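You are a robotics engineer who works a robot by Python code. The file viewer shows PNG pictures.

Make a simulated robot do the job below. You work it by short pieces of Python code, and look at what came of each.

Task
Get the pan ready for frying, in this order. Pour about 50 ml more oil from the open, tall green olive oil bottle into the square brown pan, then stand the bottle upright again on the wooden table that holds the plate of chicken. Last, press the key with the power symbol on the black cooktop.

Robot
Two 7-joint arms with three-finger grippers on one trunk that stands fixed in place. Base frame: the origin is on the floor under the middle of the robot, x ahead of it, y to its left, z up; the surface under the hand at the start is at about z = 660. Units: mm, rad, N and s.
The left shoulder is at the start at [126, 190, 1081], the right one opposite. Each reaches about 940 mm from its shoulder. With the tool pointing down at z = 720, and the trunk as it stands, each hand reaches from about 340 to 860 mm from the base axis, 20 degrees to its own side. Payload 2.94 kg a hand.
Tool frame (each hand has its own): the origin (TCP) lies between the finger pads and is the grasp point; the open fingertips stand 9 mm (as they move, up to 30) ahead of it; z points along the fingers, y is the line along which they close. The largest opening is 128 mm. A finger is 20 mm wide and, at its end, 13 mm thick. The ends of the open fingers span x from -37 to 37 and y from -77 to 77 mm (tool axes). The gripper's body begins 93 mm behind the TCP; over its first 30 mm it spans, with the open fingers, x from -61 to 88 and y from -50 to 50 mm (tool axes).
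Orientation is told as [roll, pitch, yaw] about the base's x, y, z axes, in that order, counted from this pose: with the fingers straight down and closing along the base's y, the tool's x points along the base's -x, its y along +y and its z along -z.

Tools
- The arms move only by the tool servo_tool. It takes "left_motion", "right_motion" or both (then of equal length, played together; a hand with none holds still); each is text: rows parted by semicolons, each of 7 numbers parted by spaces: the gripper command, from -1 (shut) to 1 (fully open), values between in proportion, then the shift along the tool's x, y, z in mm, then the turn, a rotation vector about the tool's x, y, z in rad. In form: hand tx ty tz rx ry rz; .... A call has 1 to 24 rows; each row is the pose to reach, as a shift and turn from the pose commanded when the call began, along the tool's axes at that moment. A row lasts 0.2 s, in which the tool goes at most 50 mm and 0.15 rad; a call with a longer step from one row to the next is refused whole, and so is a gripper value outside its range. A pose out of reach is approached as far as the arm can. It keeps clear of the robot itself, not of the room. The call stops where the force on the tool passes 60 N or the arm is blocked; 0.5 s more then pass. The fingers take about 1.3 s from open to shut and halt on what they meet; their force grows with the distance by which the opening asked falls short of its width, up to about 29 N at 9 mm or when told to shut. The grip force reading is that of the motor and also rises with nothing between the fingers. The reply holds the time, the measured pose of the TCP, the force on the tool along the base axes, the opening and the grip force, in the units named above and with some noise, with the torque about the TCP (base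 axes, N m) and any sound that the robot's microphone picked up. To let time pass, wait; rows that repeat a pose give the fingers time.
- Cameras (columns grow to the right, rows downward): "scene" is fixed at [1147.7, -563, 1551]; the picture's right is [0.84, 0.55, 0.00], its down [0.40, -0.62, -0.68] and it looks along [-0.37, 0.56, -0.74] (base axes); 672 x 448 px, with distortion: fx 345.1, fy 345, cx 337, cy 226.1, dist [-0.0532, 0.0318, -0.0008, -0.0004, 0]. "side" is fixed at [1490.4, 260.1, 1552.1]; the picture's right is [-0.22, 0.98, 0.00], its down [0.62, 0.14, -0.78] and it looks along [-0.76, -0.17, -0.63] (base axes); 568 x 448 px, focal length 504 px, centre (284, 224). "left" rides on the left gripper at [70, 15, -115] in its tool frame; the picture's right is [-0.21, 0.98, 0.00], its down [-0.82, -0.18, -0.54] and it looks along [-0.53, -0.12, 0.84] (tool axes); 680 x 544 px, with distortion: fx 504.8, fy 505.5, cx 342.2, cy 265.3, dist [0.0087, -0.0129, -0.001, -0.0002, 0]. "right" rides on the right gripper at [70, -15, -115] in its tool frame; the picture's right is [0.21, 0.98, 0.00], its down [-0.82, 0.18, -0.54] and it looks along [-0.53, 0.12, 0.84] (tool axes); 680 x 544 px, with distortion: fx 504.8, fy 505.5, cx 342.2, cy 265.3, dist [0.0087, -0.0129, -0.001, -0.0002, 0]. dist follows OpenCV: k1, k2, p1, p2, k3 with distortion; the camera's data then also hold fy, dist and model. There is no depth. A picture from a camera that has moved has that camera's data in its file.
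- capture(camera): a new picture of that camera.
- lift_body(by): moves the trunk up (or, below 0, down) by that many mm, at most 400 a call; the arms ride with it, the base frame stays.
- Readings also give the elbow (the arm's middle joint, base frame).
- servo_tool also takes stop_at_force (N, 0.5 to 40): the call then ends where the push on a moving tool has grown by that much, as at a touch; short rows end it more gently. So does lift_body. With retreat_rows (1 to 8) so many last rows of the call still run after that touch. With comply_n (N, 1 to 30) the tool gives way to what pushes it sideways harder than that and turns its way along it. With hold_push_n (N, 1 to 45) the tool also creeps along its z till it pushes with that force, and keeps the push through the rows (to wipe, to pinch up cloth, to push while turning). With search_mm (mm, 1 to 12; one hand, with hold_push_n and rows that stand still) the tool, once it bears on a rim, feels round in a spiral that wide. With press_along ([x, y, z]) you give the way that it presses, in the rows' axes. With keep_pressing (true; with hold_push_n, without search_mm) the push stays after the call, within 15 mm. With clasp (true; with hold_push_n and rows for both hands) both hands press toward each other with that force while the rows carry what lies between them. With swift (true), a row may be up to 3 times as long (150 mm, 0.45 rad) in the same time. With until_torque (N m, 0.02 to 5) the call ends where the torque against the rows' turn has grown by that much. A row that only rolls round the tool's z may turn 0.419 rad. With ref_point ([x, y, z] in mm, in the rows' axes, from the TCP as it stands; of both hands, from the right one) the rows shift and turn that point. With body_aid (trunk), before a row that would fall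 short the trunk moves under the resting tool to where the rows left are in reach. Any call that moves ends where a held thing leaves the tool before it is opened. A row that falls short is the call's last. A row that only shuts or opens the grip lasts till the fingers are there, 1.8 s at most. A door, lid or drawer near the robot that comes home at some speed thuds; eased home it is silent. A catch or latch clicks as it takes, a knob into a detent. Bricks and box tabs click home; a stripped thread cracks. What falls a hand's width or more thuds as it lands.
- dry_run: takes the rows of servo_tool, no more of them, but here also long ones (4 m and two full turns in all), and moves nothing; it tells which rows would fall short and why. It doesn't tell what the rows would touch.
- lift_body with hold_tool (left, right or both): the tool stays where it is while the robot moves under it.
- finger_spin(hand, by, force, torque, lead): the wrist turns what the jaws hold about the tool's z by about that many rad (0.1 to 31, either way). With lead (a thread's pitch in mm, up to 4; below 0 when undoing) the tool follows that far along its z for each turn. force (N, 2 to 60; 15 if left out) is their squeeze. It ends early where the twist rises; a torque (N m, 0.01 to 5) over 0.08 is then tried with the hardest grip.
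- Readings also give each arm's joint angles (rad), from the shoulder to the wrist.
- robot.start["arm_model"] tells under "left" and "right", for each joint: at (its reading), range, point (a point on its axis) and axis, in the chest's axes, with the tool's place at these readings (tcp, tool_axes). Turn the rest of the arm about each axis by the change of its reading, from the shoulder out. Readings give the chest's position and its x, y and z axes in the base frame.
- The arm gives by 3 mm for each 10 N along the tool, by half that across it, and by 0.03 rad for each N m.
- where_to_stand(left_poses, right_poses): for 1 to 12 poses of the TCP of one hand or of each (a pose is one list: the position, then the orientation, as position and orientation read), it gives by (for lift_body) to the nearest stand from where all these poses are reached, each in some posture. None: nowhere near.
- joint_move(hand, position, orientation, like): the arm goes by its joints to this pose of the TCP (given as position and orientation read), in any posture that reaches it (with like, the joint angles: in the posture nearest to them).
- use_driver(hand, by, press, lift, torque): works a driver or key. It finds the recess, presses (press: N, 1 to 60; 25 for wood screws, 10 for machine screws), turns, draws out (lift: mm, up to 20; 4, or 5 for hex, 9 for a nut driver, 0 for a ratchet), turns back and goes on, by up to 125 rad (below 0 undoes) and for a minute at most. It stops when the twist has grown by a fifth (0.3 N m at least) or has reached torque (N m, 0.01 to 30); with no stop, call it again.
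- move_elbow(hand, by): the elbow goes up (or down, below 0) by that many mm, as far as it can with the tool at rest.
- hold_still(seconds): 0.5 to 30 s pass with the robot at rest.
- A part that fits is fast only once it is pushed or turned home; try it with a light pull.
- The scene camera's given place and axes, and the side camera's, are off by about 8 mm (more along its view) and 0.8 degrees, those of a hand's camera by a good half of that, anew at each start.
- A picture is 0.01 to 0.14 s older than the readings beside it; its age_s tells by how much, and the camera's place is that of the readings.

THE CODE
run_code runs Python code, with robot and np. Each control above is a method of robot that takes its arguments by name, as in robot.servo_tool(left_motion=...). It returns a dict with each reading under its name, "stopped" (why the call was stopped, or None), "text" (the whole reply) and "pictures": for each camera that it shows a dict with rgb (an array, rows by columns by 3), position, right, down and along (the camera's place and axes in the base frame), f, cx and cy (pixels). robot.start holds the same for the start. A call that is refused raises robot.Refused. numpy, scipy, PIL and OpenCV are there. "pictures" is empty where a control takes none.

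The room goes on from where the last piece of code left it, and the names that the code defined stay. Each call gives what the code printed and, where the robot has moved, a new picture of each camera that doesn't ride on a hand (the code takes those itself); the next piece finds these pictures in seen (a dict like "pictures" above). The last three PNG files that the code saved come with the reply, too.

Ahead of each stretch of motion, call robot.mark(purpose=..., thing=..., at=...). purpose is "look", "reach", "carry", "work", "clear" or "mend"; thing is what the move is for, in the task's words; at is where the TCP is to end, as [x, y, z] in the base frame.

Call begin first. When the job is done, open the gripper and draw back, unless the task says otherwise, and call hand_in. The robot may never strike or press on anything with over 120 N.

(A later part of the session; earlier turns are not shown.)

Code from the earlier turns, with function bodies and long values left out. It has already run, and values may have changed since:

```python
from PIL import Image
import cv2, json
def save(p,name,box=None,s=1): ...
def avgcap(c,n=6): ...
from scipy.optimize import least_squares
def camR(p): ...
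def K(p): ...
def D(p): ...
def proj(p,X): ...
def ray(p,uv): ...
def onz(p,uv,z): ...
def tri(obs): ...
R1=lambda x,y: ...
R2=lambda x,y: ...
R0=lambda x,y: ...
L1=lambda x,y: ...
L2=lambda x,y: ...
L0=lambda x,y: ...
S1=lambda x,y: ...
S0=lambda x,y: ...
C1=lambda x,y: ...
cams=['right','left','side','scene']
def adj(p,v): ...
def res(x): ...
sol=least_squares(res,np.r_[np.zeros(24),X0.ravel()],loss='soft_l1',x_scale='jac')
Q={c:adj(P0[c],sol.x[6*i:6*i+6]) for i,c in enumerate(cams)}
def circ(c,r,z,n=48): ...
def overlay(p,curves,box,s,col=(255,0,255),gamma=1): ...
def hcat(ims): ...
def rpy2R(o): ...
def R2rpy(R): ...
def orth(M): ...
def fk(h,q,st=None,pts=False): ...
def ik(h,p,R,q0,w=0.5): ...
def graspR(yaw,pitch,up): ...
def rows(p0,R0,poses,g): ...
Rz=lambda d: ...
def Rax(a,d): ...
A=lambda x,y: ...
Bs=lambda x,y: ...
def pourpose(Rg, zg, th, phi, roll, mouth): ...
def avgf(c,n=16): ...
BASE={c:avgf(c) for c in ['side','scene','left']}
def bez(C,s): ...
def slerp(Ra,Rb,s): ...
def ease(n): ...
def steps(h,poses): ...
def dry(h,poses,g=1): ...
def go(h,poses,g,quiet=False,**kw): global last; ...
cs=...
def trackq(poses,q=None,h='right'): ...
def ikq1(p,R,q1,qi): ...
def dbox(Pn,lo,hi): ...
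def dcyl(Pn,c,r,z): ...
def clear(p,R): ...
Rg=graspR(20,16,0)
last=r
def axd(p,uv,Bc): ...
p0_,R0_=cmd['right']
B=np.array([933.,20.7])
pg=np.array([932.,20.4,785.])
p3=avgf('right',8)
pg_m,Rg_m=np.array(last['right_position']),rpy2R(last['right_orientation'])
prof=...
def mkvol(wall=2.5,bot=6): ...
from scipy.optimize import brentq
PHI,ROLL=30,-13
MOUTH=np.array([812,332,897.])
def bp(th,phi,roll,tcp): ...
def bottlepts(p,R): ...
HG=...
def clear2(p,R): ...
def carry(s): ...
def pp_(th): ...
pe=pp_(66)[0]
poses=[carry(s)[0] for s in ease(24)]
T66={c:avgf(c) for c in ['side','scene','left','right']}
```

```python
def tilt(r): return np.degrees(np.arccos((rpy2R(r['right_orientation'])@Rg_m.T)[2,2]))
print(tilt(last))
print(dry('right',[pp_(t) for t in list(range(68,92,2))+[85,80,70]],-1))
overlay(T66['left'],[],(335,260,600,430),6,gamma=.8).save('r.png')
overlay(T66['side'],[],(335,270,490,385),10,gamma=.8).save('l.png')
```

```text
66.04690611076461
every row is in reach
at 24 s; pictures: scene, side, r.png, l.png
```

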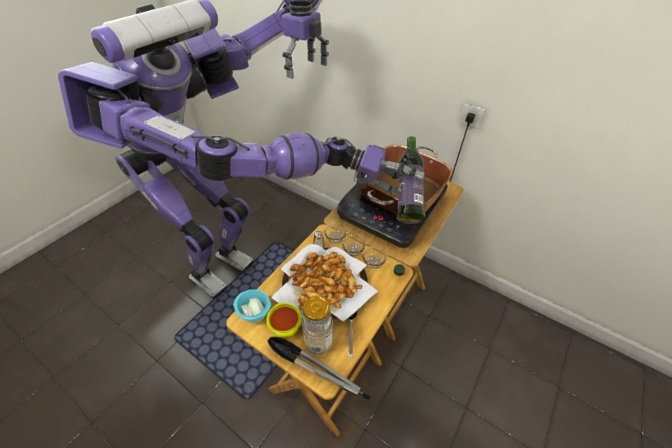

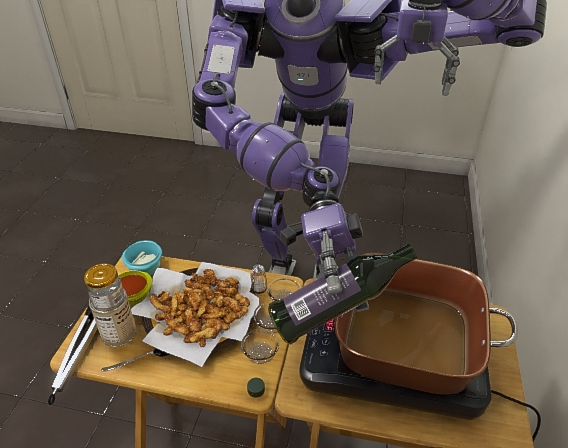

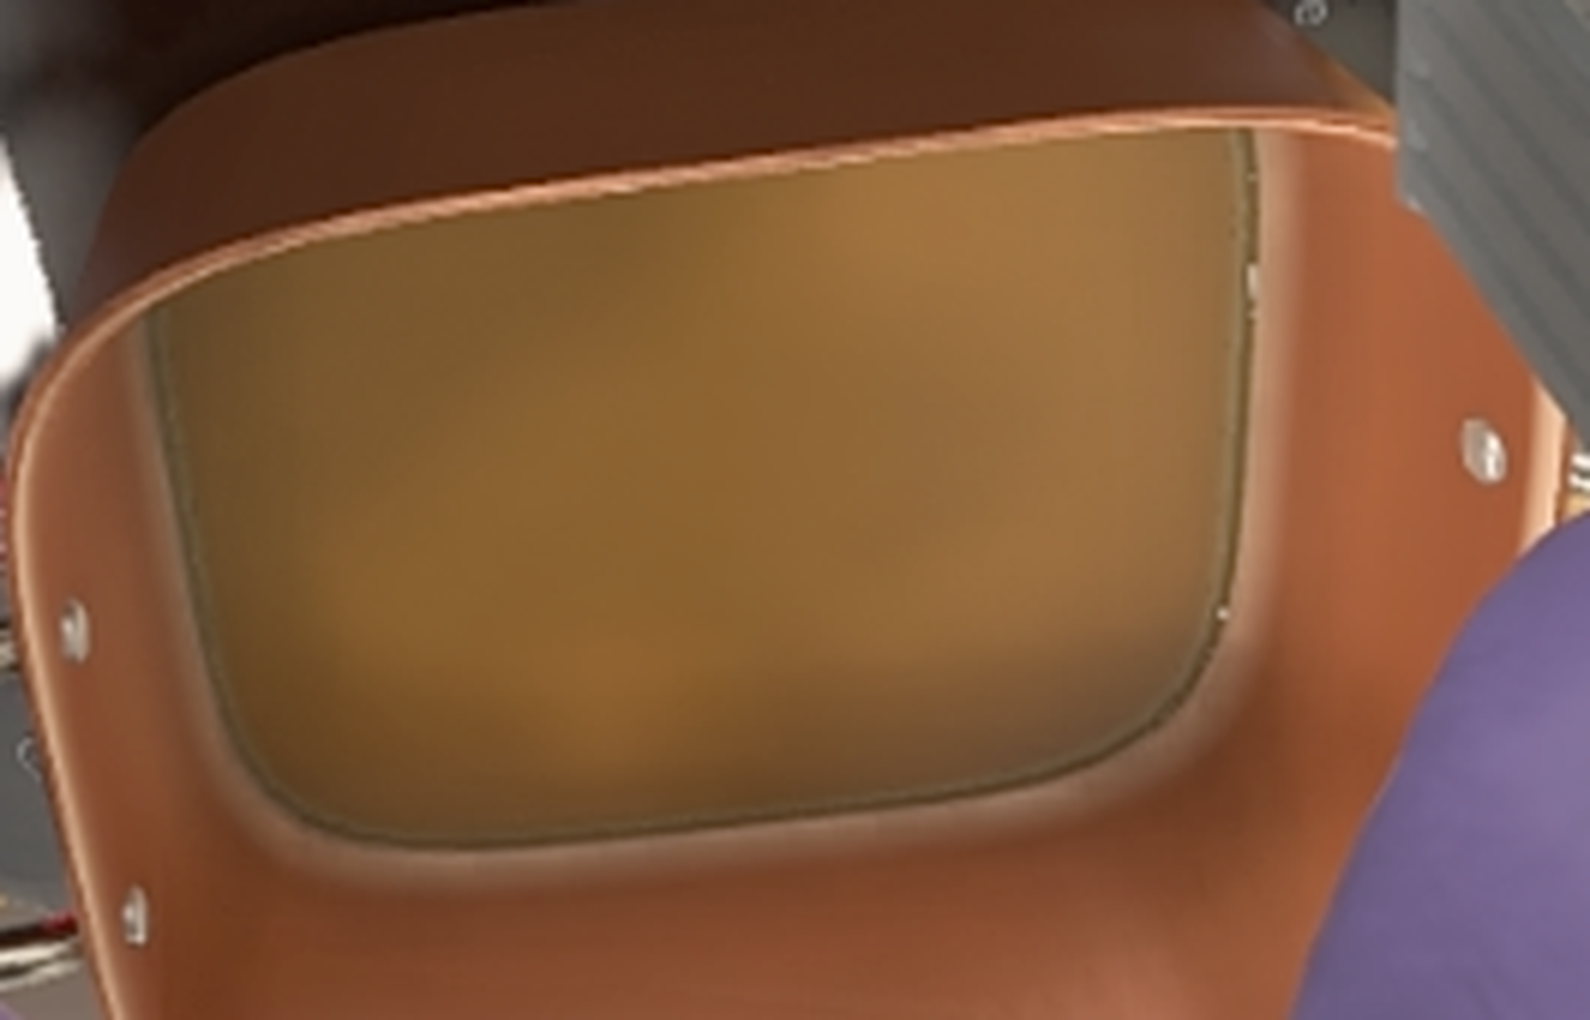

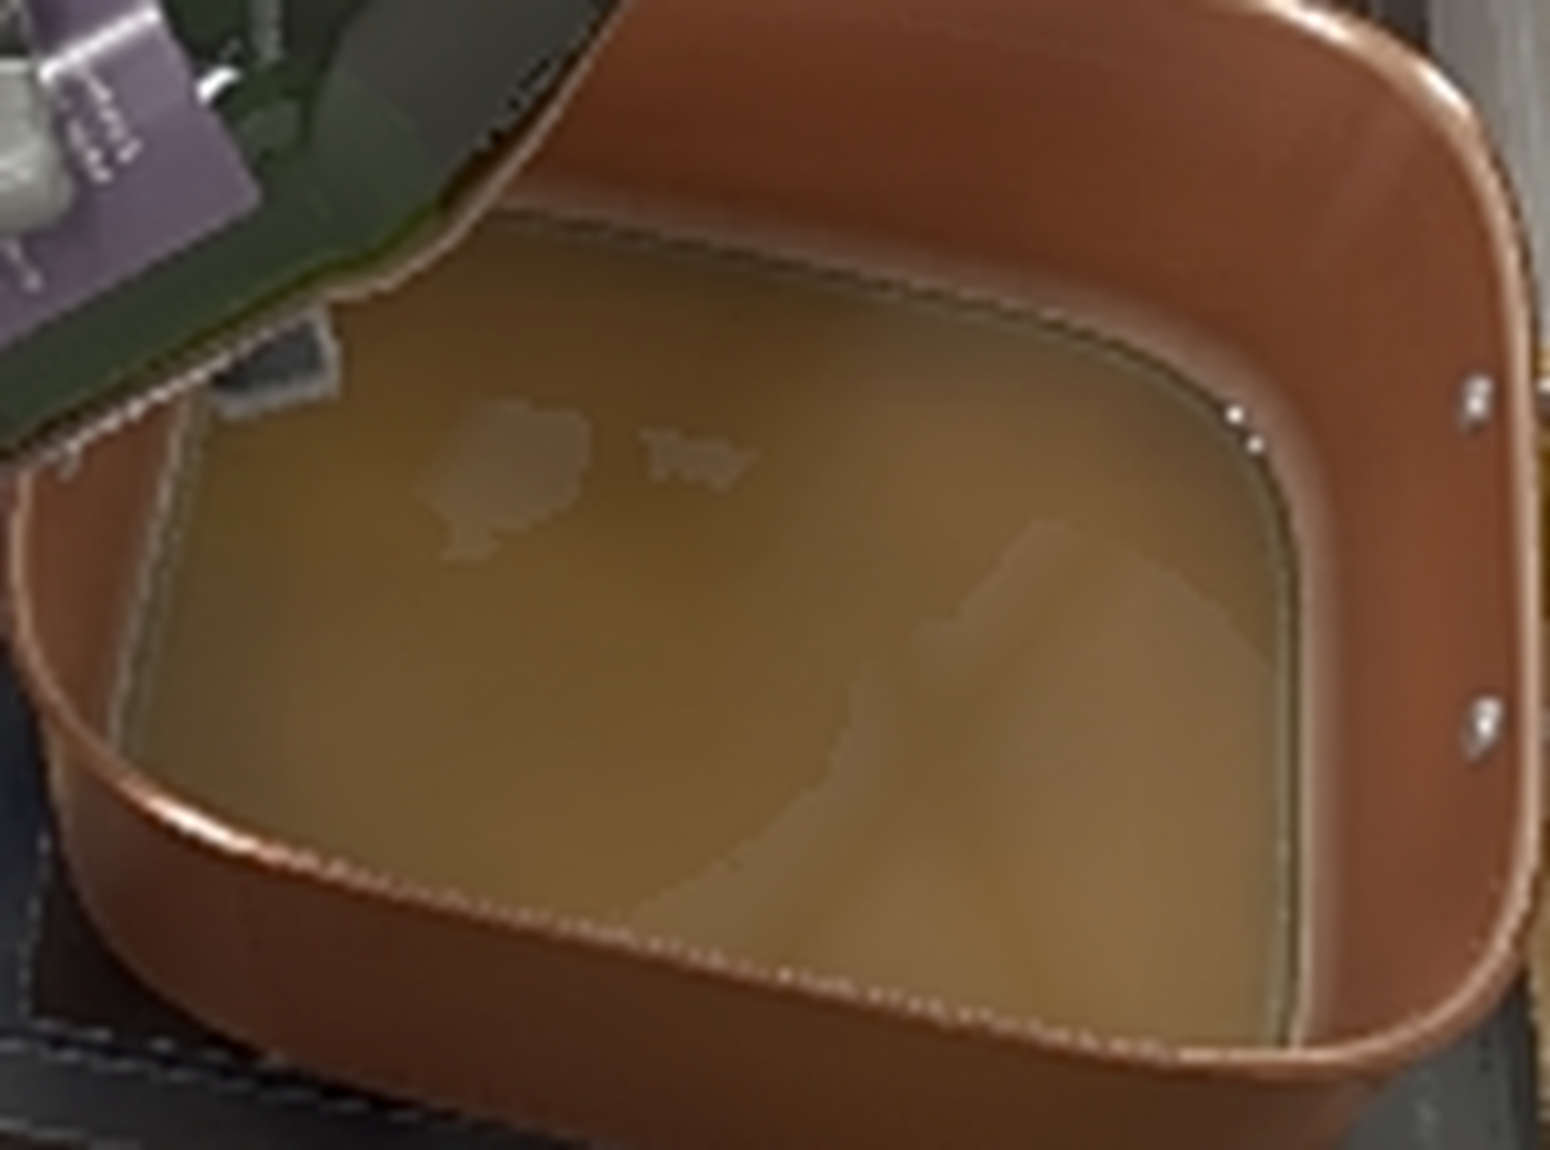

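```python
from scipy.ndimage import map_coordinates, gaussian_filter1d
ADJ={c:sol.x[6*i:6*i+6] for i,c in enumerate(cams)}
def shape(v,t,dr=0,dz=0):
    cx,cy,a,n,rot,z=v;c,s=np.cos(t),np.sin(t);rr=(a+dr)/(abs(c)**n+abs(s)**n)**(1/n)
    return np.c_[cx+rr*np.cos(t+rot),cy+rr*np.sin(t+rot),np.full(len(t),z+dz)]
ptsL=[(335+x/6,260+y/6) for x,y in [(146,325),(172,520),(207,690),(255,790),(330,835),(480,851),(750,822),(1000,790),(1150,742),(1215,660),(1245,520),(1260,200)]]
ptsS=[(335+x/10,270+y/10) for x,y in [(520,206),(800,262),(1050,318),(1180,372),(1270,470),(1300,620),(1296,1000),(192,420),(122,730)]]
def rs(v):
    o=[]
    for c,pts in (('left',ptsL),('side',ptsS)):
        for uv in pts:
            x=Rz(-np.degrees(v[4]))@(onz(Q[c],uv,v[5])-[v[0],v[1],0]);o.append((abs(x[0])**v[3]+abs(x[1])**v[3])**(1/v[3])-v[2])
    return o
s_=least_squares(rs,[806,359,115,5,-.05,725]);SH=s_.x;print(SH,np.round(s_.fun,1))
tt=np.linspace(0,2*np.pi,721);S_=shape(SH,tt);AREA=abs(np.sum(S_[:-1,0]*S_[1:,1]-S_[1:,0]*S_[:-1,1]))/2;print(AREA)
TR={'left':np.radians(np.arange(-105,100,.5)),'side':np.radians(np.r_[np.arange(62,170,.5),np.arange(272,298,.5)])}
OFF=np.arange(-6,6.01,.25)
def profs(img,c):
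    t=TR[c];uv=proj(Q[c],shape(SH,t));tg=proj(Q[c],shape(SH,t+1e-3))-uv;n=np.c_[tg[:,1],-tg[:,0]];n/=np.linalg.norm(n,axis=1)[:,None]
    jr=((proj(Q[c],shape(SH,t,dr=1))-uv)*n).sum(1);n*=np.sign(jr)[:,None];jr=abs(jr);jz=((proj(Q[c],shape(SH,t,dz=1))-uv)*n).sum(1)
    pts=uv[:,None]+OFF[None,:,None]*n[:,None]-.5
    return np.stack([map_coordinates(img[...,k].astype(np.float32),[pts[...,1],pts[...,0]],order=1) for k in range(3)],-1),jr,jz,n
ims=[]
for c in TR:
    pr,jr,jz,n=profs(T66[c]['flt'],c);print(c,jr[::30],jz[::30]);ims.append(Image.fromarray(np.clip(pr*1.6,0,255).astype(np.uint8)).resize((400,len(pr)*2)))
hcat(ims).save('r.png')
```

```text
[807.857 358.945 114.316   4.57   -0.055 722.842] [-0.3  0.9  0.8  0.5 -0.5  0.3 -0.7 -0.6  1.3  0.6  0.7 -0.1  0.9  0.1 -0.3 -0.8 -1.  -0.4  0.1 -0.8 -0.7]
49229.30813850855
left [0.783 0.761 0.743 0.745 0.68  0.514 0.489 0.49  0.493 0.519 0.672 0.766 0.78  0.801] [0.066 0.07  0.075 0.164 0.459 0.545 0.551 0.554 0.557 0.568 0.56  0.367 0.294 0.295]
side [0.585 0.537 0.524 0.511 0.503 0.428 0.342 0.329 0.498] [0.072 0.11  0.11  0.113 0.174 0.307 0.323 0.32  0.03 ]
at 24 s; pictures: r.png
```

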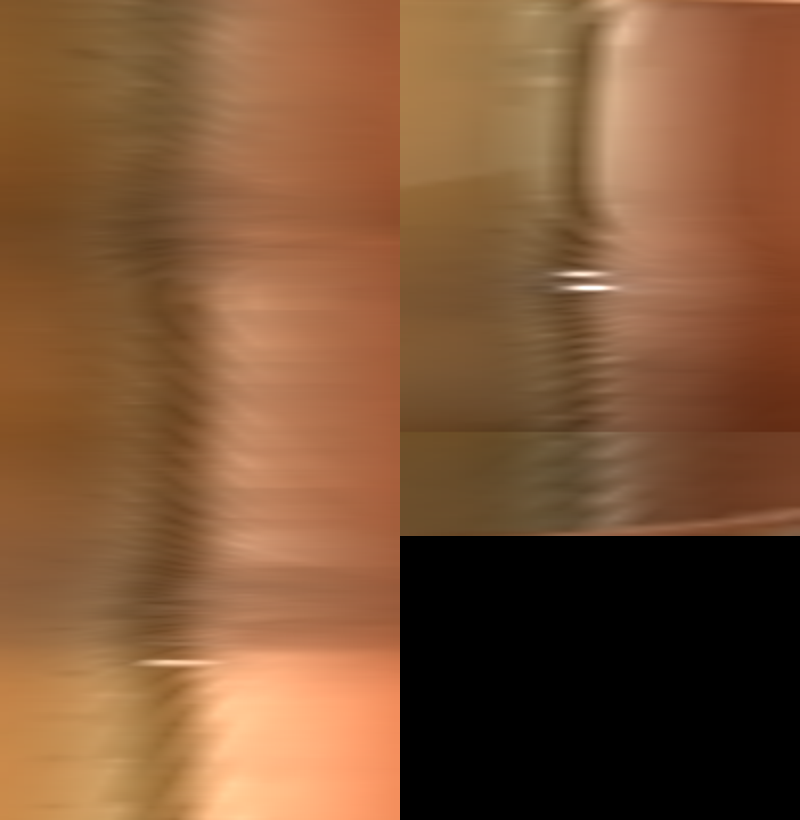

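```python
import time
SEG={'left':[(-104,-60),(-28,0),(0,28),(62,98)],'side':[(66,112),(142,169),(272,290)]}
def segprof(img,c):
    pr,jr,jz,n=profs(img,c);t=np.degrees(TR[c]);o=[]
    for a,b in SEG[c]:
        m=(t>=a)&(t<b);o.append((pr[m].mean(0),jr[m].mean(),jz[m].mean()))
    return o
def edgepos(pf):
    g=gaussian_filter1d(np.log(pf[:,0]),2.,order=1);w=(OFF>-2)&(OFF<4);i=np.where(w)[0][np.argmax(g[w])]
    c=np.polyfit(OFF[i-3:i+4],g[i-3:i+4],2);return -c[1]/2/c[0]
def hp(img):
    g=np.log(img.astype(np.float32).mean(2)+10);return cv2.GaussianBlur(g,(0,0),1.)-cv2.GaussianBlur(g,(0,0),3.)
RB=(slice(170,440),slice(250,565))
msk=np.full((544,680),255,np.uint8);cv2.fillPoly(msk,[proj(Q['left'],shape(SH,np.radians(np.arange(-108,104,2.)),dr=16)).astype(np.int32)],0);msk[405:,:365]=0;msk[430:]=0
def reg(img,ref):
    W=np.eye(2,3,dtype=np.float32)
    _,W=cv2.findTransformECC(hp(ref)[RB].copy(),hp(img)[RB].copy(),W,cv2.MOTION_AFFINE,(3,20,1e-6),msk[RB].copy(),1)
    o=np.array([250,170.]);W2=W.astype(float).copy();W2[:,2]=W[:,2]+o-W[:,:2]@o
    return cv2.warpAffine(img.astype(np.float32),W2,(680,544),flags=cv2.INTER_CUBIC|cv2.WARP_INVERSE_MAP)
def edges(L,S): return np.array([edgepos(p) for p,_,_ in segprof(reg(L,T66['left']['flt']),'left')+segprof(S,'side')])
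JJ=np.array([(a,b) for _,a,b in segprof(T66['left']['flt'],'left')+segprof(T66['side']['flt'],'side')]);print(JJ.T)
E0=edges(T66['left']['flt'],T66['side']['flt']);print(E0)
def gauge(L,S):
    d=edges(L,S)-E0;x=np.linalg.lstsq(JJ,d,rcond=None)[0];return d,x
print(gauge(BASE['left']['flt'],BASE['side']['flt']))
for i in range(4):
    t0=time.time();L=robot.capture(camera='left')['pictures']['left']['rgb'];S=robot.capture(camera='side')['pictures']['side']['rgb'];t1=time.time();print(gauge(L,S),round(t1-t0,2),round(time.time()-t1,2))
```

```text
[[0.754 0.492 0.495 0.787 0.528 0.343 0.495]
 [0.082 0.551 0.557 0.301 0.109 0.322 0.031]]
[ 0.005  0.25   0.225 -0.079 -0.02  -0.08  -0.204]
(array([ 0.011, -0.272, -0.292, -0.07 , -0.017,  0.069,  0.037]), array([ 0.092, -0.49 ]))
(array([-0.002,  0.005, -0.004, -0.049,  0.001, -0.001, -0.006]), array([-0.023,  0.011])) 1.85 0.06
(array([ 0.005, -0.   ,  0.002,  0.002,  0.001,  0.002, -0.004]), array([0.002, 0.001])) 1.68 0.06
(array([ 0.003,  0.002,  0.003, -0.025, -0.   ,  0.007, -0.003]), array([-0.011,  0.01 ])) 1.52 0.06
(array([-0.003,  0.   ,  0.003,  0.   , -0.002,  0.001, -0.003]), array([-0.004,  0.007])) 1.52 0.06
at 24 s; pictures: none, as the robot has not moved
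```

```python
def reg(img,ref,ret=False):
    W=np.eye(2,3,dtype=np.float32)
    _,W=cv2.findTransformECC(hp(ref)[RB].copy(),hp(img)[RB].copy(),W,cv2.MOTION_TRANSLATION,(3,20,1e-6),msk[RB].copy(),1)
    if ret: return W[:,2]
    from scipy.ndimage import shift as ndshift
    return np.stack([ndshift(img[...,k].astype(np.float32),(-W[1,2],-W[0,2]),order=3) for k in range(3)],-1)
print(reg(BASE['left']['flt'],T66['left']['flt'],1),gauge(BASE['left']['flt'],BASE['side']['flt']))
robot.mark(purpose='work',thing='olive oil bottle',at=pp_(88)[0].tolist())
r=go('right',[pp_(66+14*s) for s in ease(9)],-1);print(tilt(r))
T80={c:avgf(c,4) for c in ['side','scene','left','right']}
print(gauge(T80['left']['flt'],T80['side']['flt']))
hcat([overlay(T80['left'],[],(300,230,640,500),2.6),overlay(T80['right'],[],(0,0,680,544),1.3,gamma=.7)]).save('r.png')
hcat([overlay(T80['side'],[],(320,230,480,390),6,gamma=.7),overlay(T80['scene'],[],(350,120,470,240),7,gamma=.7)]).save('l.png')
```

```text
[ 0.252 -0.057] (array([ 0.021, -0.226, -0.252, -0.173, -0.017,  0.069,  0.037]), array([ 0.04 , -0.405]))
time_s: 25.6
left_position: [429.4, 300.5, 1102.8]
left_orientation: [0.0, 0.0, -0.001]
left_wrist_force: [-0.5, -0.4, 0.2]
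left_wrist_torque: [-0.03, 0.04, -0.01]
left_grip_width: 128.1
left_gripper_force: 0.1
left_joint angles: [1.976, 1.813, -0.658, 2.065, 2.136, -2.005, 0.937]
left_elbow: [234.6, 520.0, 1182.3]
right_position: [881.8, 209.7, 893.0]
right_orientation: [-1.408, -0.131, 1.819]
right_wrist_force: [0.0, 0.4, -3.6]
right_wrist_torque: [0.09, 0.11, -0.02]
right_grip_width: 72.2
right_gripper_force: 29.3
right_joint angles: [2.046, 0.344, -1.55, 0.984, -0.033, -0.812, 0.358]
right_elbow: [481.3, -124.8, 1021.7]
right joints allow a turn about the tool's z of: [4.014, 0.0]
trunk travel left (down, up): [-283.0, 264.0]
chest position: [76.7, 0.4, 1081.8]
chest axes: [[0.8152, -0.0001, -0.5791], [0.0, 1.0, -0.0001], [0.5791, 0.0001, 0.8152]]
stops so far: 1
err [-0.171 -1.107 -1.6  ] [-0.002 -0.003  0.004]
80.23741637472747
(array([-0.029,  0.018,  0.016,  0.022, -0.005, -0.046, -0.005]), array([-0.017,  0.03 ]))
at 26 s; pictures: scene, side, r.png, l.png
```

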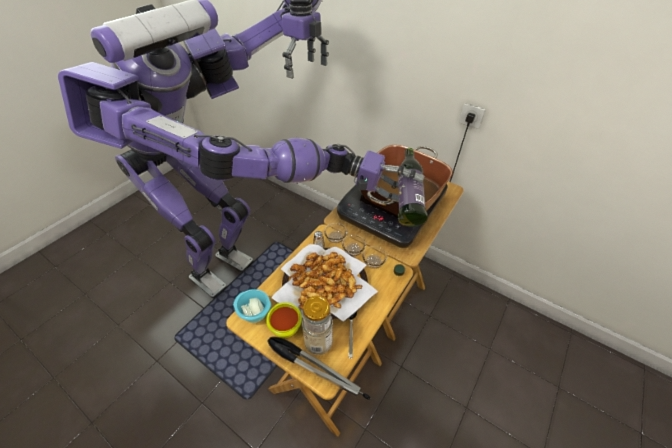

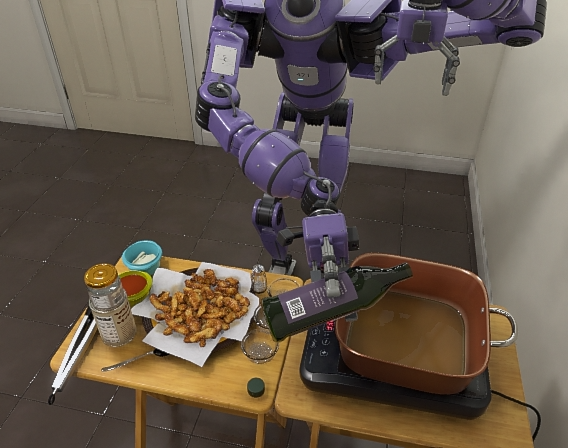

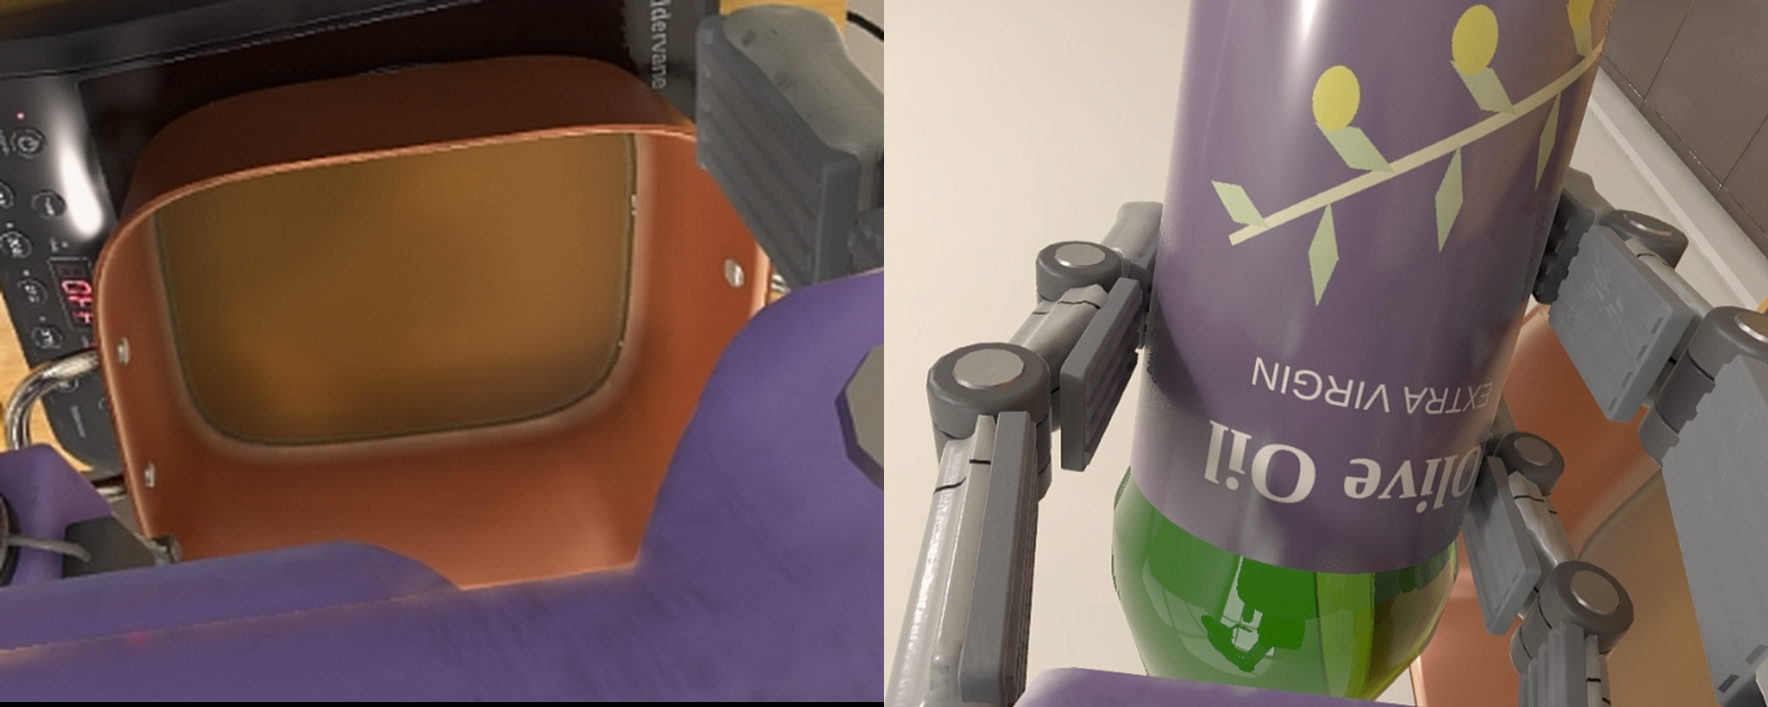

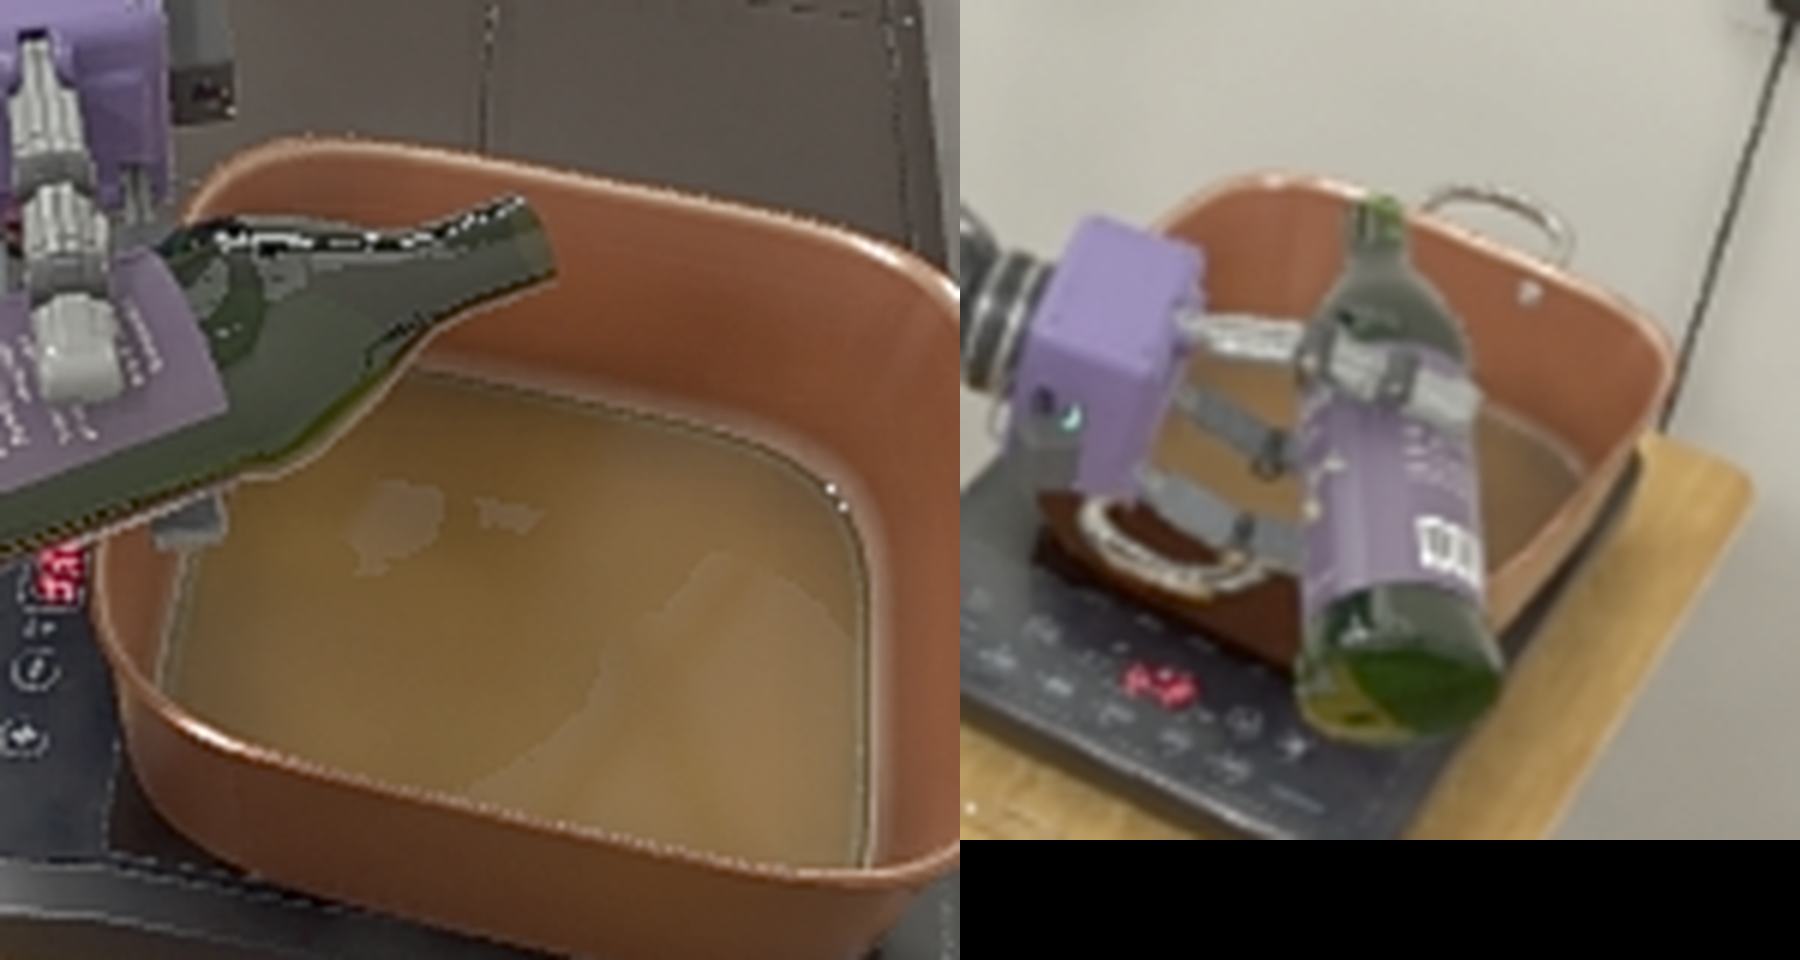

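```python
r=robot.hold_still(seconds=12);last=r;F0=r['right_mean force'];print(F0,tilt(r),r['time_s'])
T80={c:avgf(c,4) for c in ['side','left','right']};st80=last
hcat([overlay(T80['right'],[],(290,400,460,544),6,gamma=.7),overlay(T66['right'],[],(290,400,460,544),6,gamma=.7)]).save('r.png')
for y in (450,470,490,510): print(y,T80['right']['rgb'][y,322:350].T)
# local registration check
def loc(a,b,box):
    s=(slice(box[1],box[3]),slice(box[0],box[2]));W=np.eye(2,3,dtype=np.float32)
    return cv2.findTransformECC(hp(b)[s].copy(),hp(a)[s].copy(),W,cv2.MOTION_TRANSLATION,(3,30,1e-6),None,1)[1][:,2]
for box in [(285,265,335,345),(540,215,565,265),(338,355,368,425),(572,322,594,346),(335,262,570,310)]:
    print(box,loc(BASE['left']['flt'],T66['left']['flt'],box),loc(T80['left']['flt'],T66['left']['flt'],box))
```

```text
[-0.1, 0.0, -4.13] 80.22187409301824 37.6
450 [[24 24 24 23 23 23 23 24 23 22 23 25 21 37 51 54 53 53 58 55 54 54 52 52 54 55 54 53]
 [75 75 75 75 74 74 73 74 74 73 73 72 60 72 86 90 88 87 91 87 86 86 83 82 84 85 84 83]
 [ 7  7  8  7  7  7  6  6  6  4  5  6  0  6 14 13 11 12 20 18 18 17 15 16 19 20 20 20]]
470 [[22 22 22 23 22 26 35 22 22 22 22 22 25 25 31 46 54 56 55 53 52 50 49 50 48 48 50 57]
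 [74 75 74 75 74 78 86 73 72 74 73 72 72 66 65 78 87 90 90 87 86 84 82 82 80 78 80 86]
 [ 4  5  4  5  2  4 11  0  1  4  4  5  8  9 11 22 24 24 21 18 18 16 14 14 13 12 15 22]]
490 [[25 40 44 44 45 44 43 44 43 43 43 43 42 43 44 46 40 58 58 59 62 61 62 61 59 60 59 58]
 [72 81 82 81 81 80 79 80 80 80 80 79 78 79 79 78 68 84 86 87 90 90 91 89 88 88 86 86]
 [ 8 23 27 27 27 26 25 26 26 26 25 24 24 25 26 27 18 31 28 26 27 26 26 26 24 25 24 24]]
510 [[49 48 46 48 48 47 47 46 46 46 46 47 47 46 46 46 46 47 45 49 60 61 61 62 64 64 64 64]
 [82 81 80 81 81 80 81 80 80 79 79 80 80 79 78 78 78 77 72 74 84 86 86 88 90 91 90 90]
 [32 31 30 31 30 30 30 30 30 30 29 30 30 30 30 30 30 31 28 28 34 32 31 32 32 32 32 32]]
(285, 265, 335, 345) [ 0.207 -0.103] [ 0.094 -0.157]
(540, 215, 565, 265) [ 0.084 -0.002] [ 0.101 -0.03 ]
(338, 355, 368, 425) [ 0.115 -0.077] [ 0.033 -0.221]
(572, 322, 594, 346) [ 0.044 -0.016] [ 0.087 -0.004]
(335, 262, 570, 310) [ 0.178 -0.011] [ 0.115 -0.114]
at 38 s; pictures: scene, side
```

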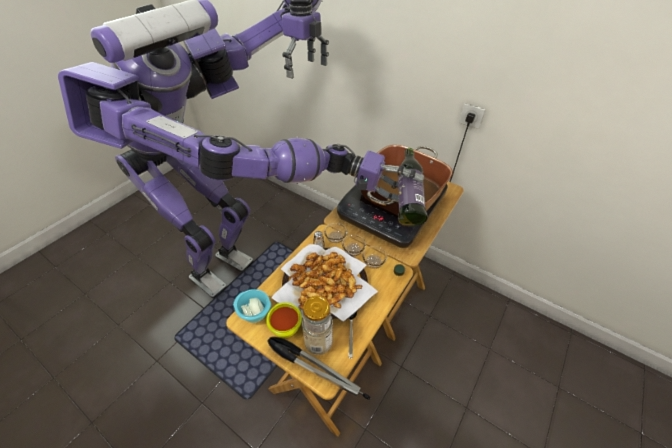

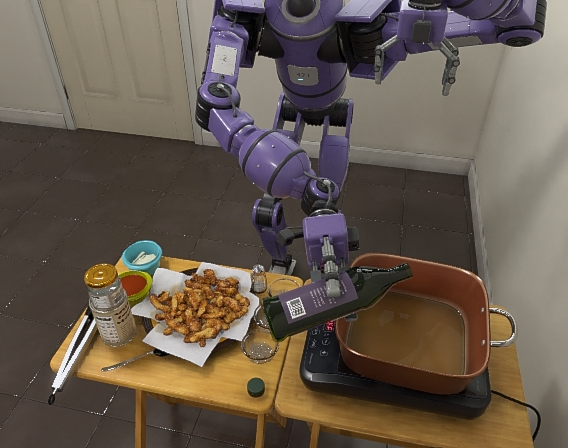

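View /workdir/runs/start0/r.png

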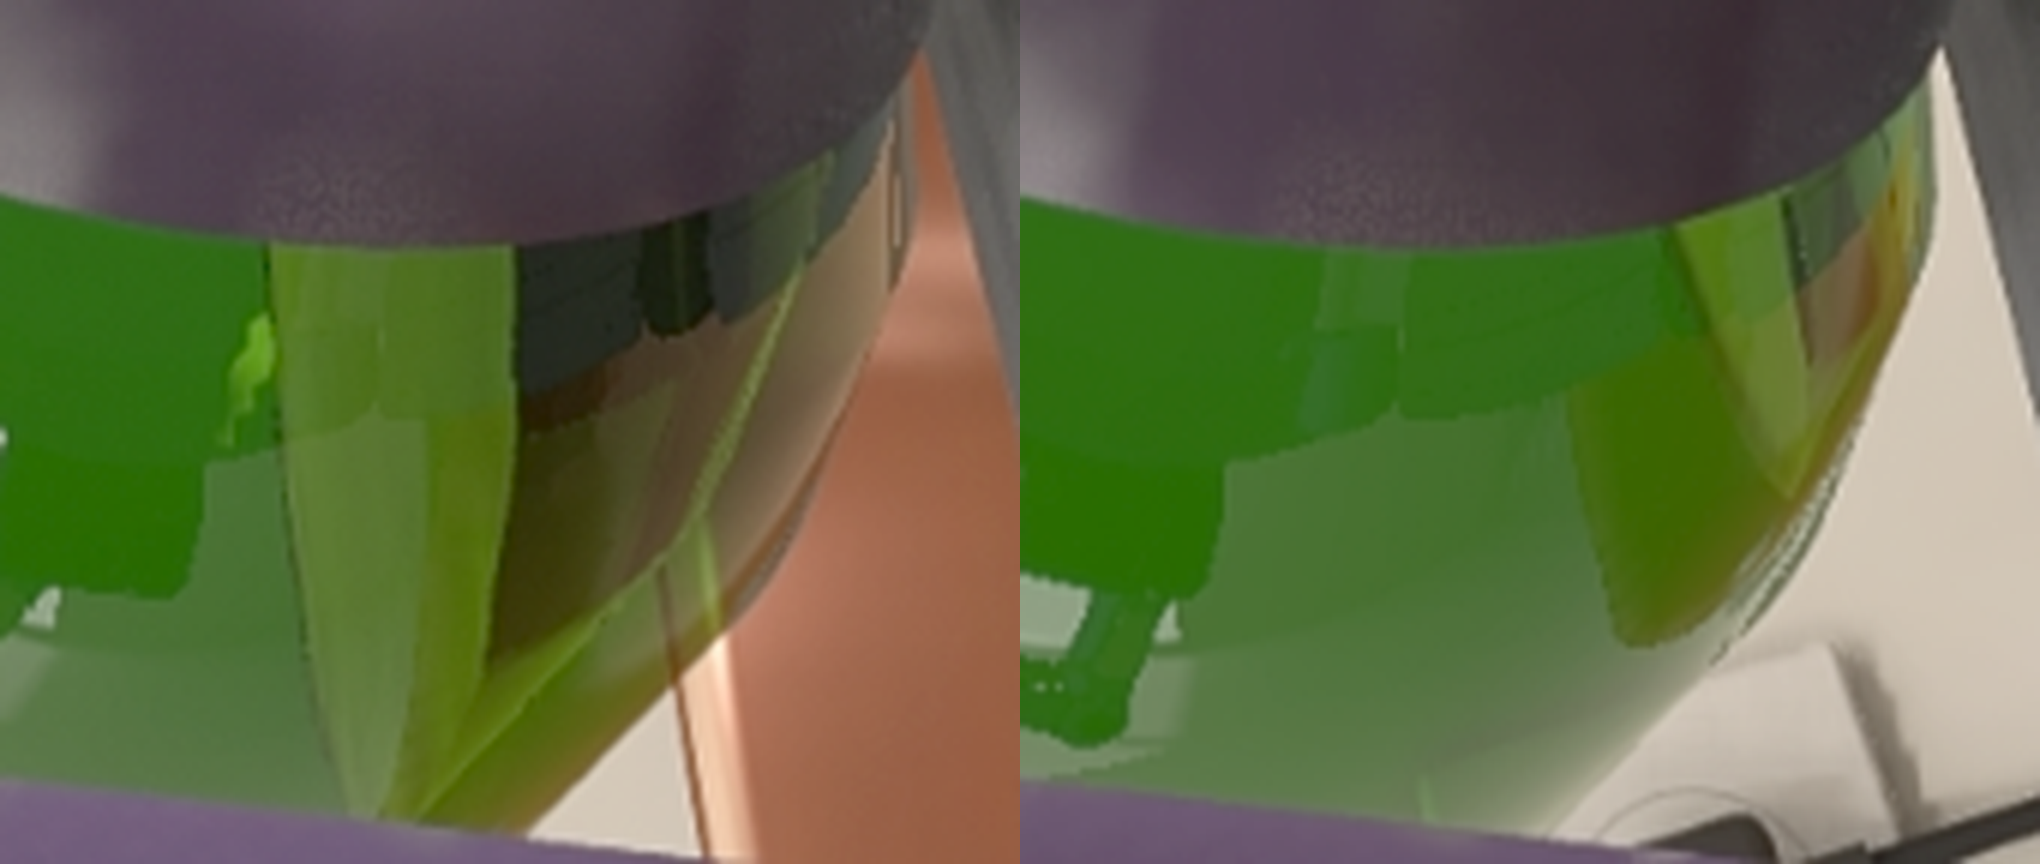

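```python
# bottle frame = base frame at the grasp; camera p3 is fixed in it
img=T80['right']['flt'];g=img.mean(2)
sil=[]
for y in (10,40,70,100,130):
    gl=np.diff(g[y,200:260]);i=np.argmin(gl);sil.append((200+i+1,y+.5))
g3=T66['right']['flt'].mean(2)
for y in (10,40,70,100,120):
    gl=np.diff(g3[y,510:590]);i=np.argmax(gl);sil.append((510+i+1,y+.5))
for y in (310,330,345):
    gl=np.diff(g[y,185:210]);i=np.argmin(gl);sil.append((185+i+1,y+.5))
print(sil)
s_=least_squares(lambda v:[abs(axd(p3,uv,v)[0])-37.0 for uv in sil],B);BB=s_.x;print(BB,s_.fun.round(2))
WALL=1.0
zz=np.arange(657+2.25,927.5,.5);rr=np.interp(zz,*prof.T)-WALL
def hit(uv,far):
    d=ray(p3,uv);t=np.arange(40,260,.05);Xs=p3['position']+t[:,None]*d
    ins=np.where(np.linalg.norm(Xs[:,:2]-BB,axis=1)<np.interp(Xs[:,2],*prof.T)-WALL)[0];return Xs[ins[-1 if far else 0]]
def volplane(x,up):
    lev=(x-[*BB,0])@up;u=(lev-zz*up[2])/np.hypot(*up[:2]);c=np.clip(u/rr,-1,1)
    head=lev-(927.5*up[2]-rr[-1]*np.hypot(*up[:2]))
    return (rr**2*(np.pi-np.arccos(c)+c*np.sqrt(1-c*c))).sum()*.5/1000,head
def upv(r): return Rg_m@rpy2R(r['right_orientation']).T@[0,0,1]
def bgauge(img,r,rng=(325,410),ys=range(446,462,2)):
    up=upv(r);o=[]
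    for y in ys:
        gq=gaussian_filter1d(img[y,:,1].astype(float),1.,order=1);i=rng[0]+np.argmin(gq[rng[0]:rng[1]]);un=i+.5+.5*(gq[i-1]-gq[i+1])/(gq[i-1]-2*gq[i]+gq[i+1])
        gq=gaussian_filter1d(img[y,:,0].astype(float)-img[y,:,2],1.,order=1);j=i-55+np.argmax(gq[i-55:i-12]);uf=j+.5+.5*(gq[j-1]-gq[j+1])/(gq[j-1]-2*gq[j]+gq[j+1])
        o.append([un,uf,*volplane(hit((un,y+.5),0),up),*volplane(hit((uf,y+.5),1),up)])
    return np.median(o,0)
print(bgauge(T80['right']['flt'],st80))
st66={'right_orientation':[-1.33,-0.367,1.798]}
print(volplane(hit((290+(1792-1020)/6,400+260/6),0),upv(st66)),volplane(hit((290+(1697-1020)/6,400+275/6),1),upv(st66)))
print('upright',(np.pi*rr[zz<757.5]**2).sum()*.5/1000)
```

```text
[(np.int64(234), 10.5), (np.int64(231), 40.5), (np.int64(227), 70.5), (np.int64(223), 100.5), (np.int64(219), 130.5), (np.int64(562), 10.5), (np.int64(553), 40.5), (np.int64(544), 70.5), (np.int64(535), 100.5), (np.int64(529), 120.5), (np.int64(195), 310.5), (np.int64(193), 330.5), (np.int64(190), 345.5)]
[933.333  20.571] [ 0.32  0.08  0.07  0.05  0.03 -0.04 -0.02 -0.    0.02  0.04 -0.13 -0.33 -0.09]
[375.611 332.028 431.891 -14.529 428.432 -14.762]
(np.float64(463.07071638021495), np.float64(-51.6812076037711)) (np.float64(451.4622667434198), np.float64(-52.82863940706699))
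upright 408.96114891361697
at 38 s; pictures: none, as the robot has not moved
```

```python
r=go('right',[pp_(80+4.3*s) for s in ease(6)],-1,quiet=True);print(r['stopped'],r['time_s'],tilt(r),r['right_wrist_force'],r['right_joint angles'])
T84={c:avgf(c,3) for c in ['right','side','left']};st84=last
print(bgauge(T84['right']['flt'],st84),gauge(T84['left']['flt'],T84['side']['flt']))
pR=robot.capture(camera='right')['pictures']['right'];print(bgauge(pR['rgb'],st84),list(r['pictures']))
hcat([overlay(T84['side'],[],(320,230,480,390),5.4,gamma=.7),overlay(T84['right'],[],(290,400,460,544),6,gamma=.7)]).save('g84.png')
```

```text
None 39.0 84.2261391792161 [-0.9, 0.9, -4.0] [2.047, 0.342, -1.573, 0.986, -0.056, -0.833, 0.33]
[358.562 314.293 439.387  -2.772 414.464  -4.363] (array([-0.008,  0.004, -0.007,  0.013, -0.005, -0.045, -0.002]), array([ 0.   , -0.017]))
[358.638 313.223 439.34   -2.775 420.36   -3.985] []
at 40 s; pictures: scene, side, g84.png
```

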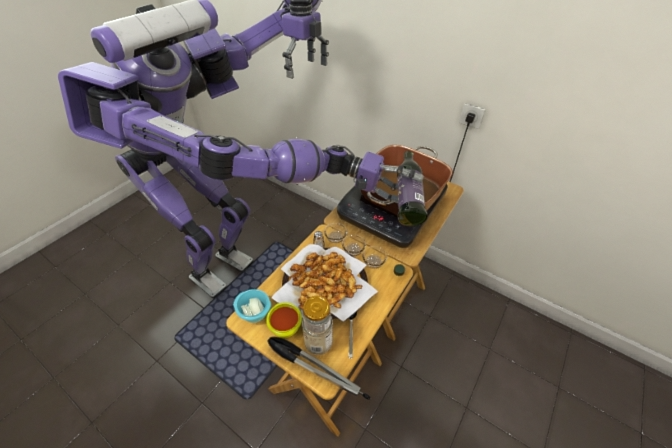

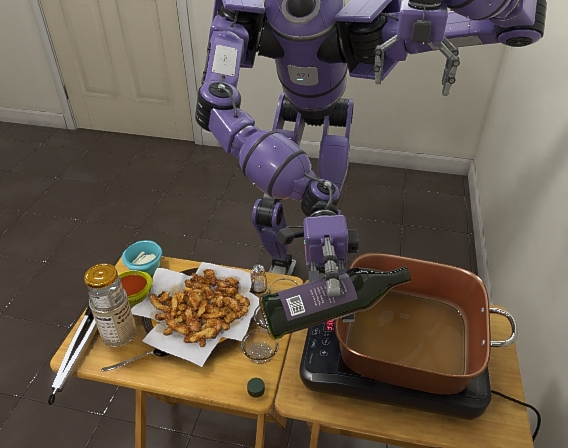

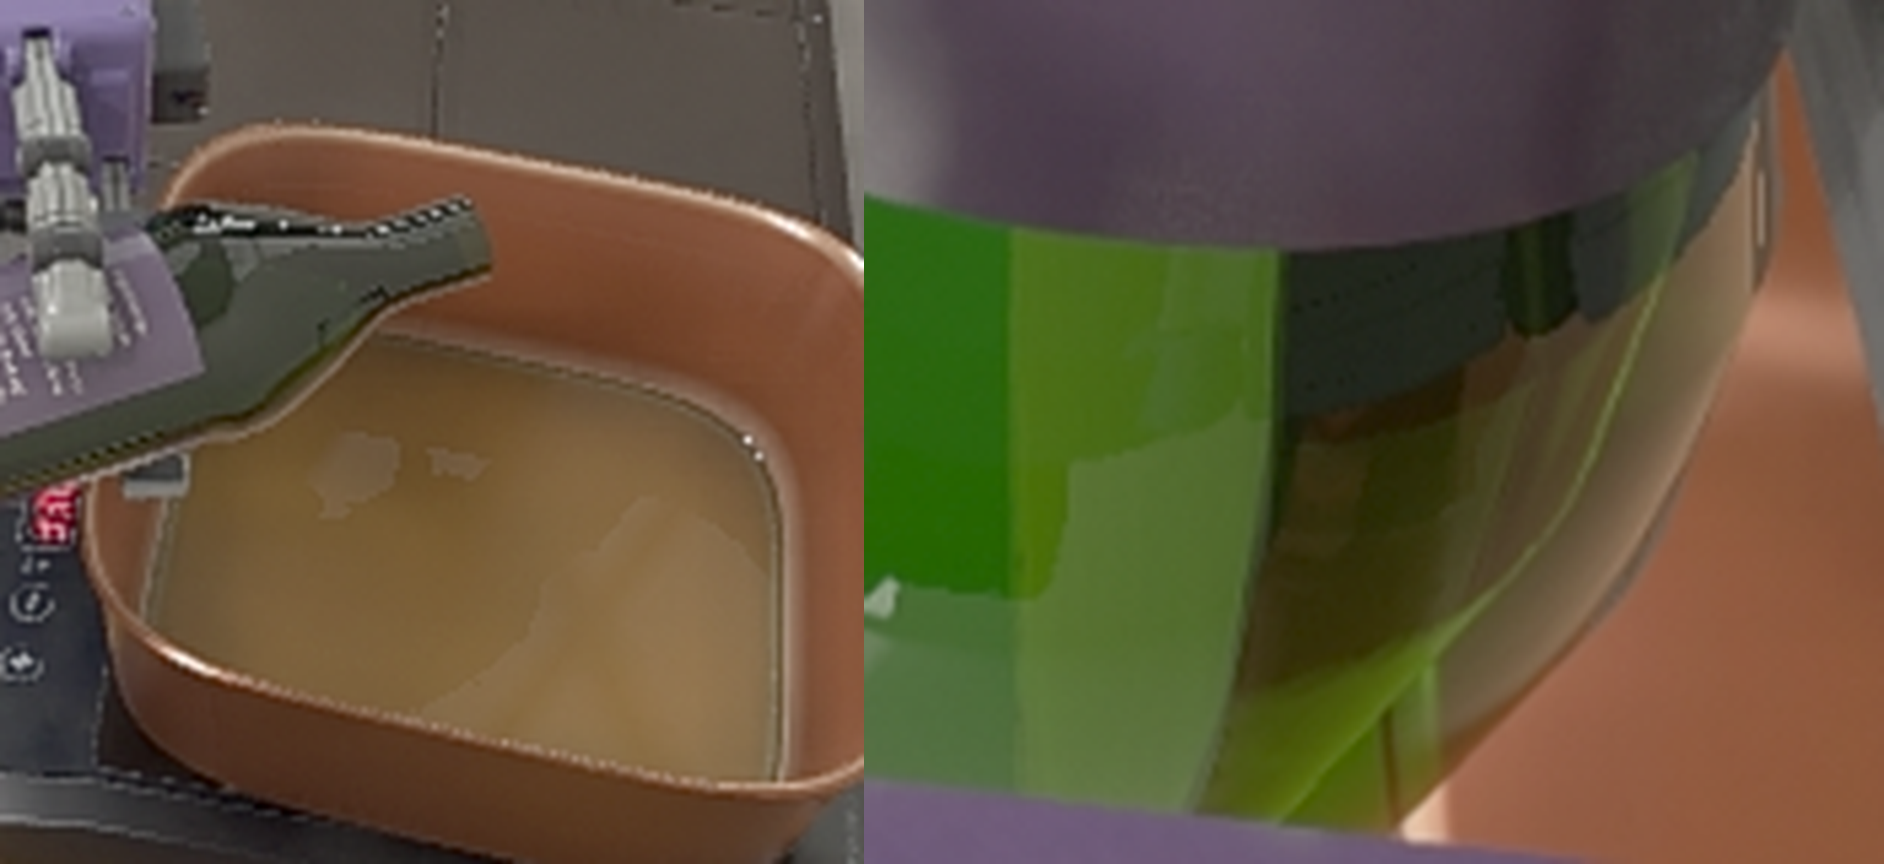

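```python
r=robot.hold_still(seconds=1.5);last=r;st84=r;print(r['time_s'],tilt(r),r['right_orientation'],r['right_mean force'])
for i in range(3): print(bgauge(robot.capture(camera='right')['pictures']['right']['rgb'],r))
T84={c:avgf(c,3) for c in ['right','side','left']}
print(bgauge(T84['right']['flt'],st84),gauge(T84['left']['flt'],T84['side']['flt']))
print(T84['right']['rgb'][452,305:325].T,T84['right']['rgb'][452,350:368].T,T80['right']['rgb'][452,366:384].T,sep='\n')
print(loc(T84['right']['flt'],T80['right']['flt'],(240,320,440,390)),loc(T84['right']['flt'],p3['flt'],(240,320,440,390)),loc(T84['right']['flt'],p3['flt'],(250,30,500,240)))
```

```text
41.0 84.22613917921609 [-1.427, -0.064, 1.82] [0.07, 0.1, -4.46]
[358.572 313.279 439.442  -2.769 420.046  -4.005]
[358.582 313.27  439.508  -2.764 420.561  -3.972]
[358.586 313.249 439.439  -2.769 420.663  -3.965]
[358.594 313.242 439.53   -2.763 420.547  -3.973] (array([-0.03 ,  0.018,  0.01 ,  0.038, -0.007, -0.042, -0.005]), array([-0.012,  0.027]))
[[24 24 23 24 24 23 24 25 45 54 52 51 49 49 50 50 50 48 48 48]
 [74 75 74 75 76 74 74 72 87 92 88 85 84 83 83 83 82 81 81 81]
 [ 7  7  6  7  7  6  5  2 13 16 12 11 10 10 11 11 12 11 11 12]]
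[[47 48 48 47 43 43 43 44 33 10 15 15 16 16 15 16 16 15]
 [74 74 74 73 70 70 69 67 49 19 20 19 19 19 19 19 20 19]
 [18 19 19 17 13 13 14 19 15  1 10 12 12 12 12 12 13 12]]
[[46 44 44 44 43 44 44 45 48 36 14 11 13 14 14 15 17 17]
 [75 74 73 72 70 72 73 73 72 54 24 17 17 18 18 18 19 20]
 [13 13 13 13 12 13 13 14 20 16  3  7 11 12 12 12 13 13]]
[ 0.01  -0.015] [ 0.121 -0.068] [ 0.131 -0.002]
at 41 s; pictures: scene, side
```

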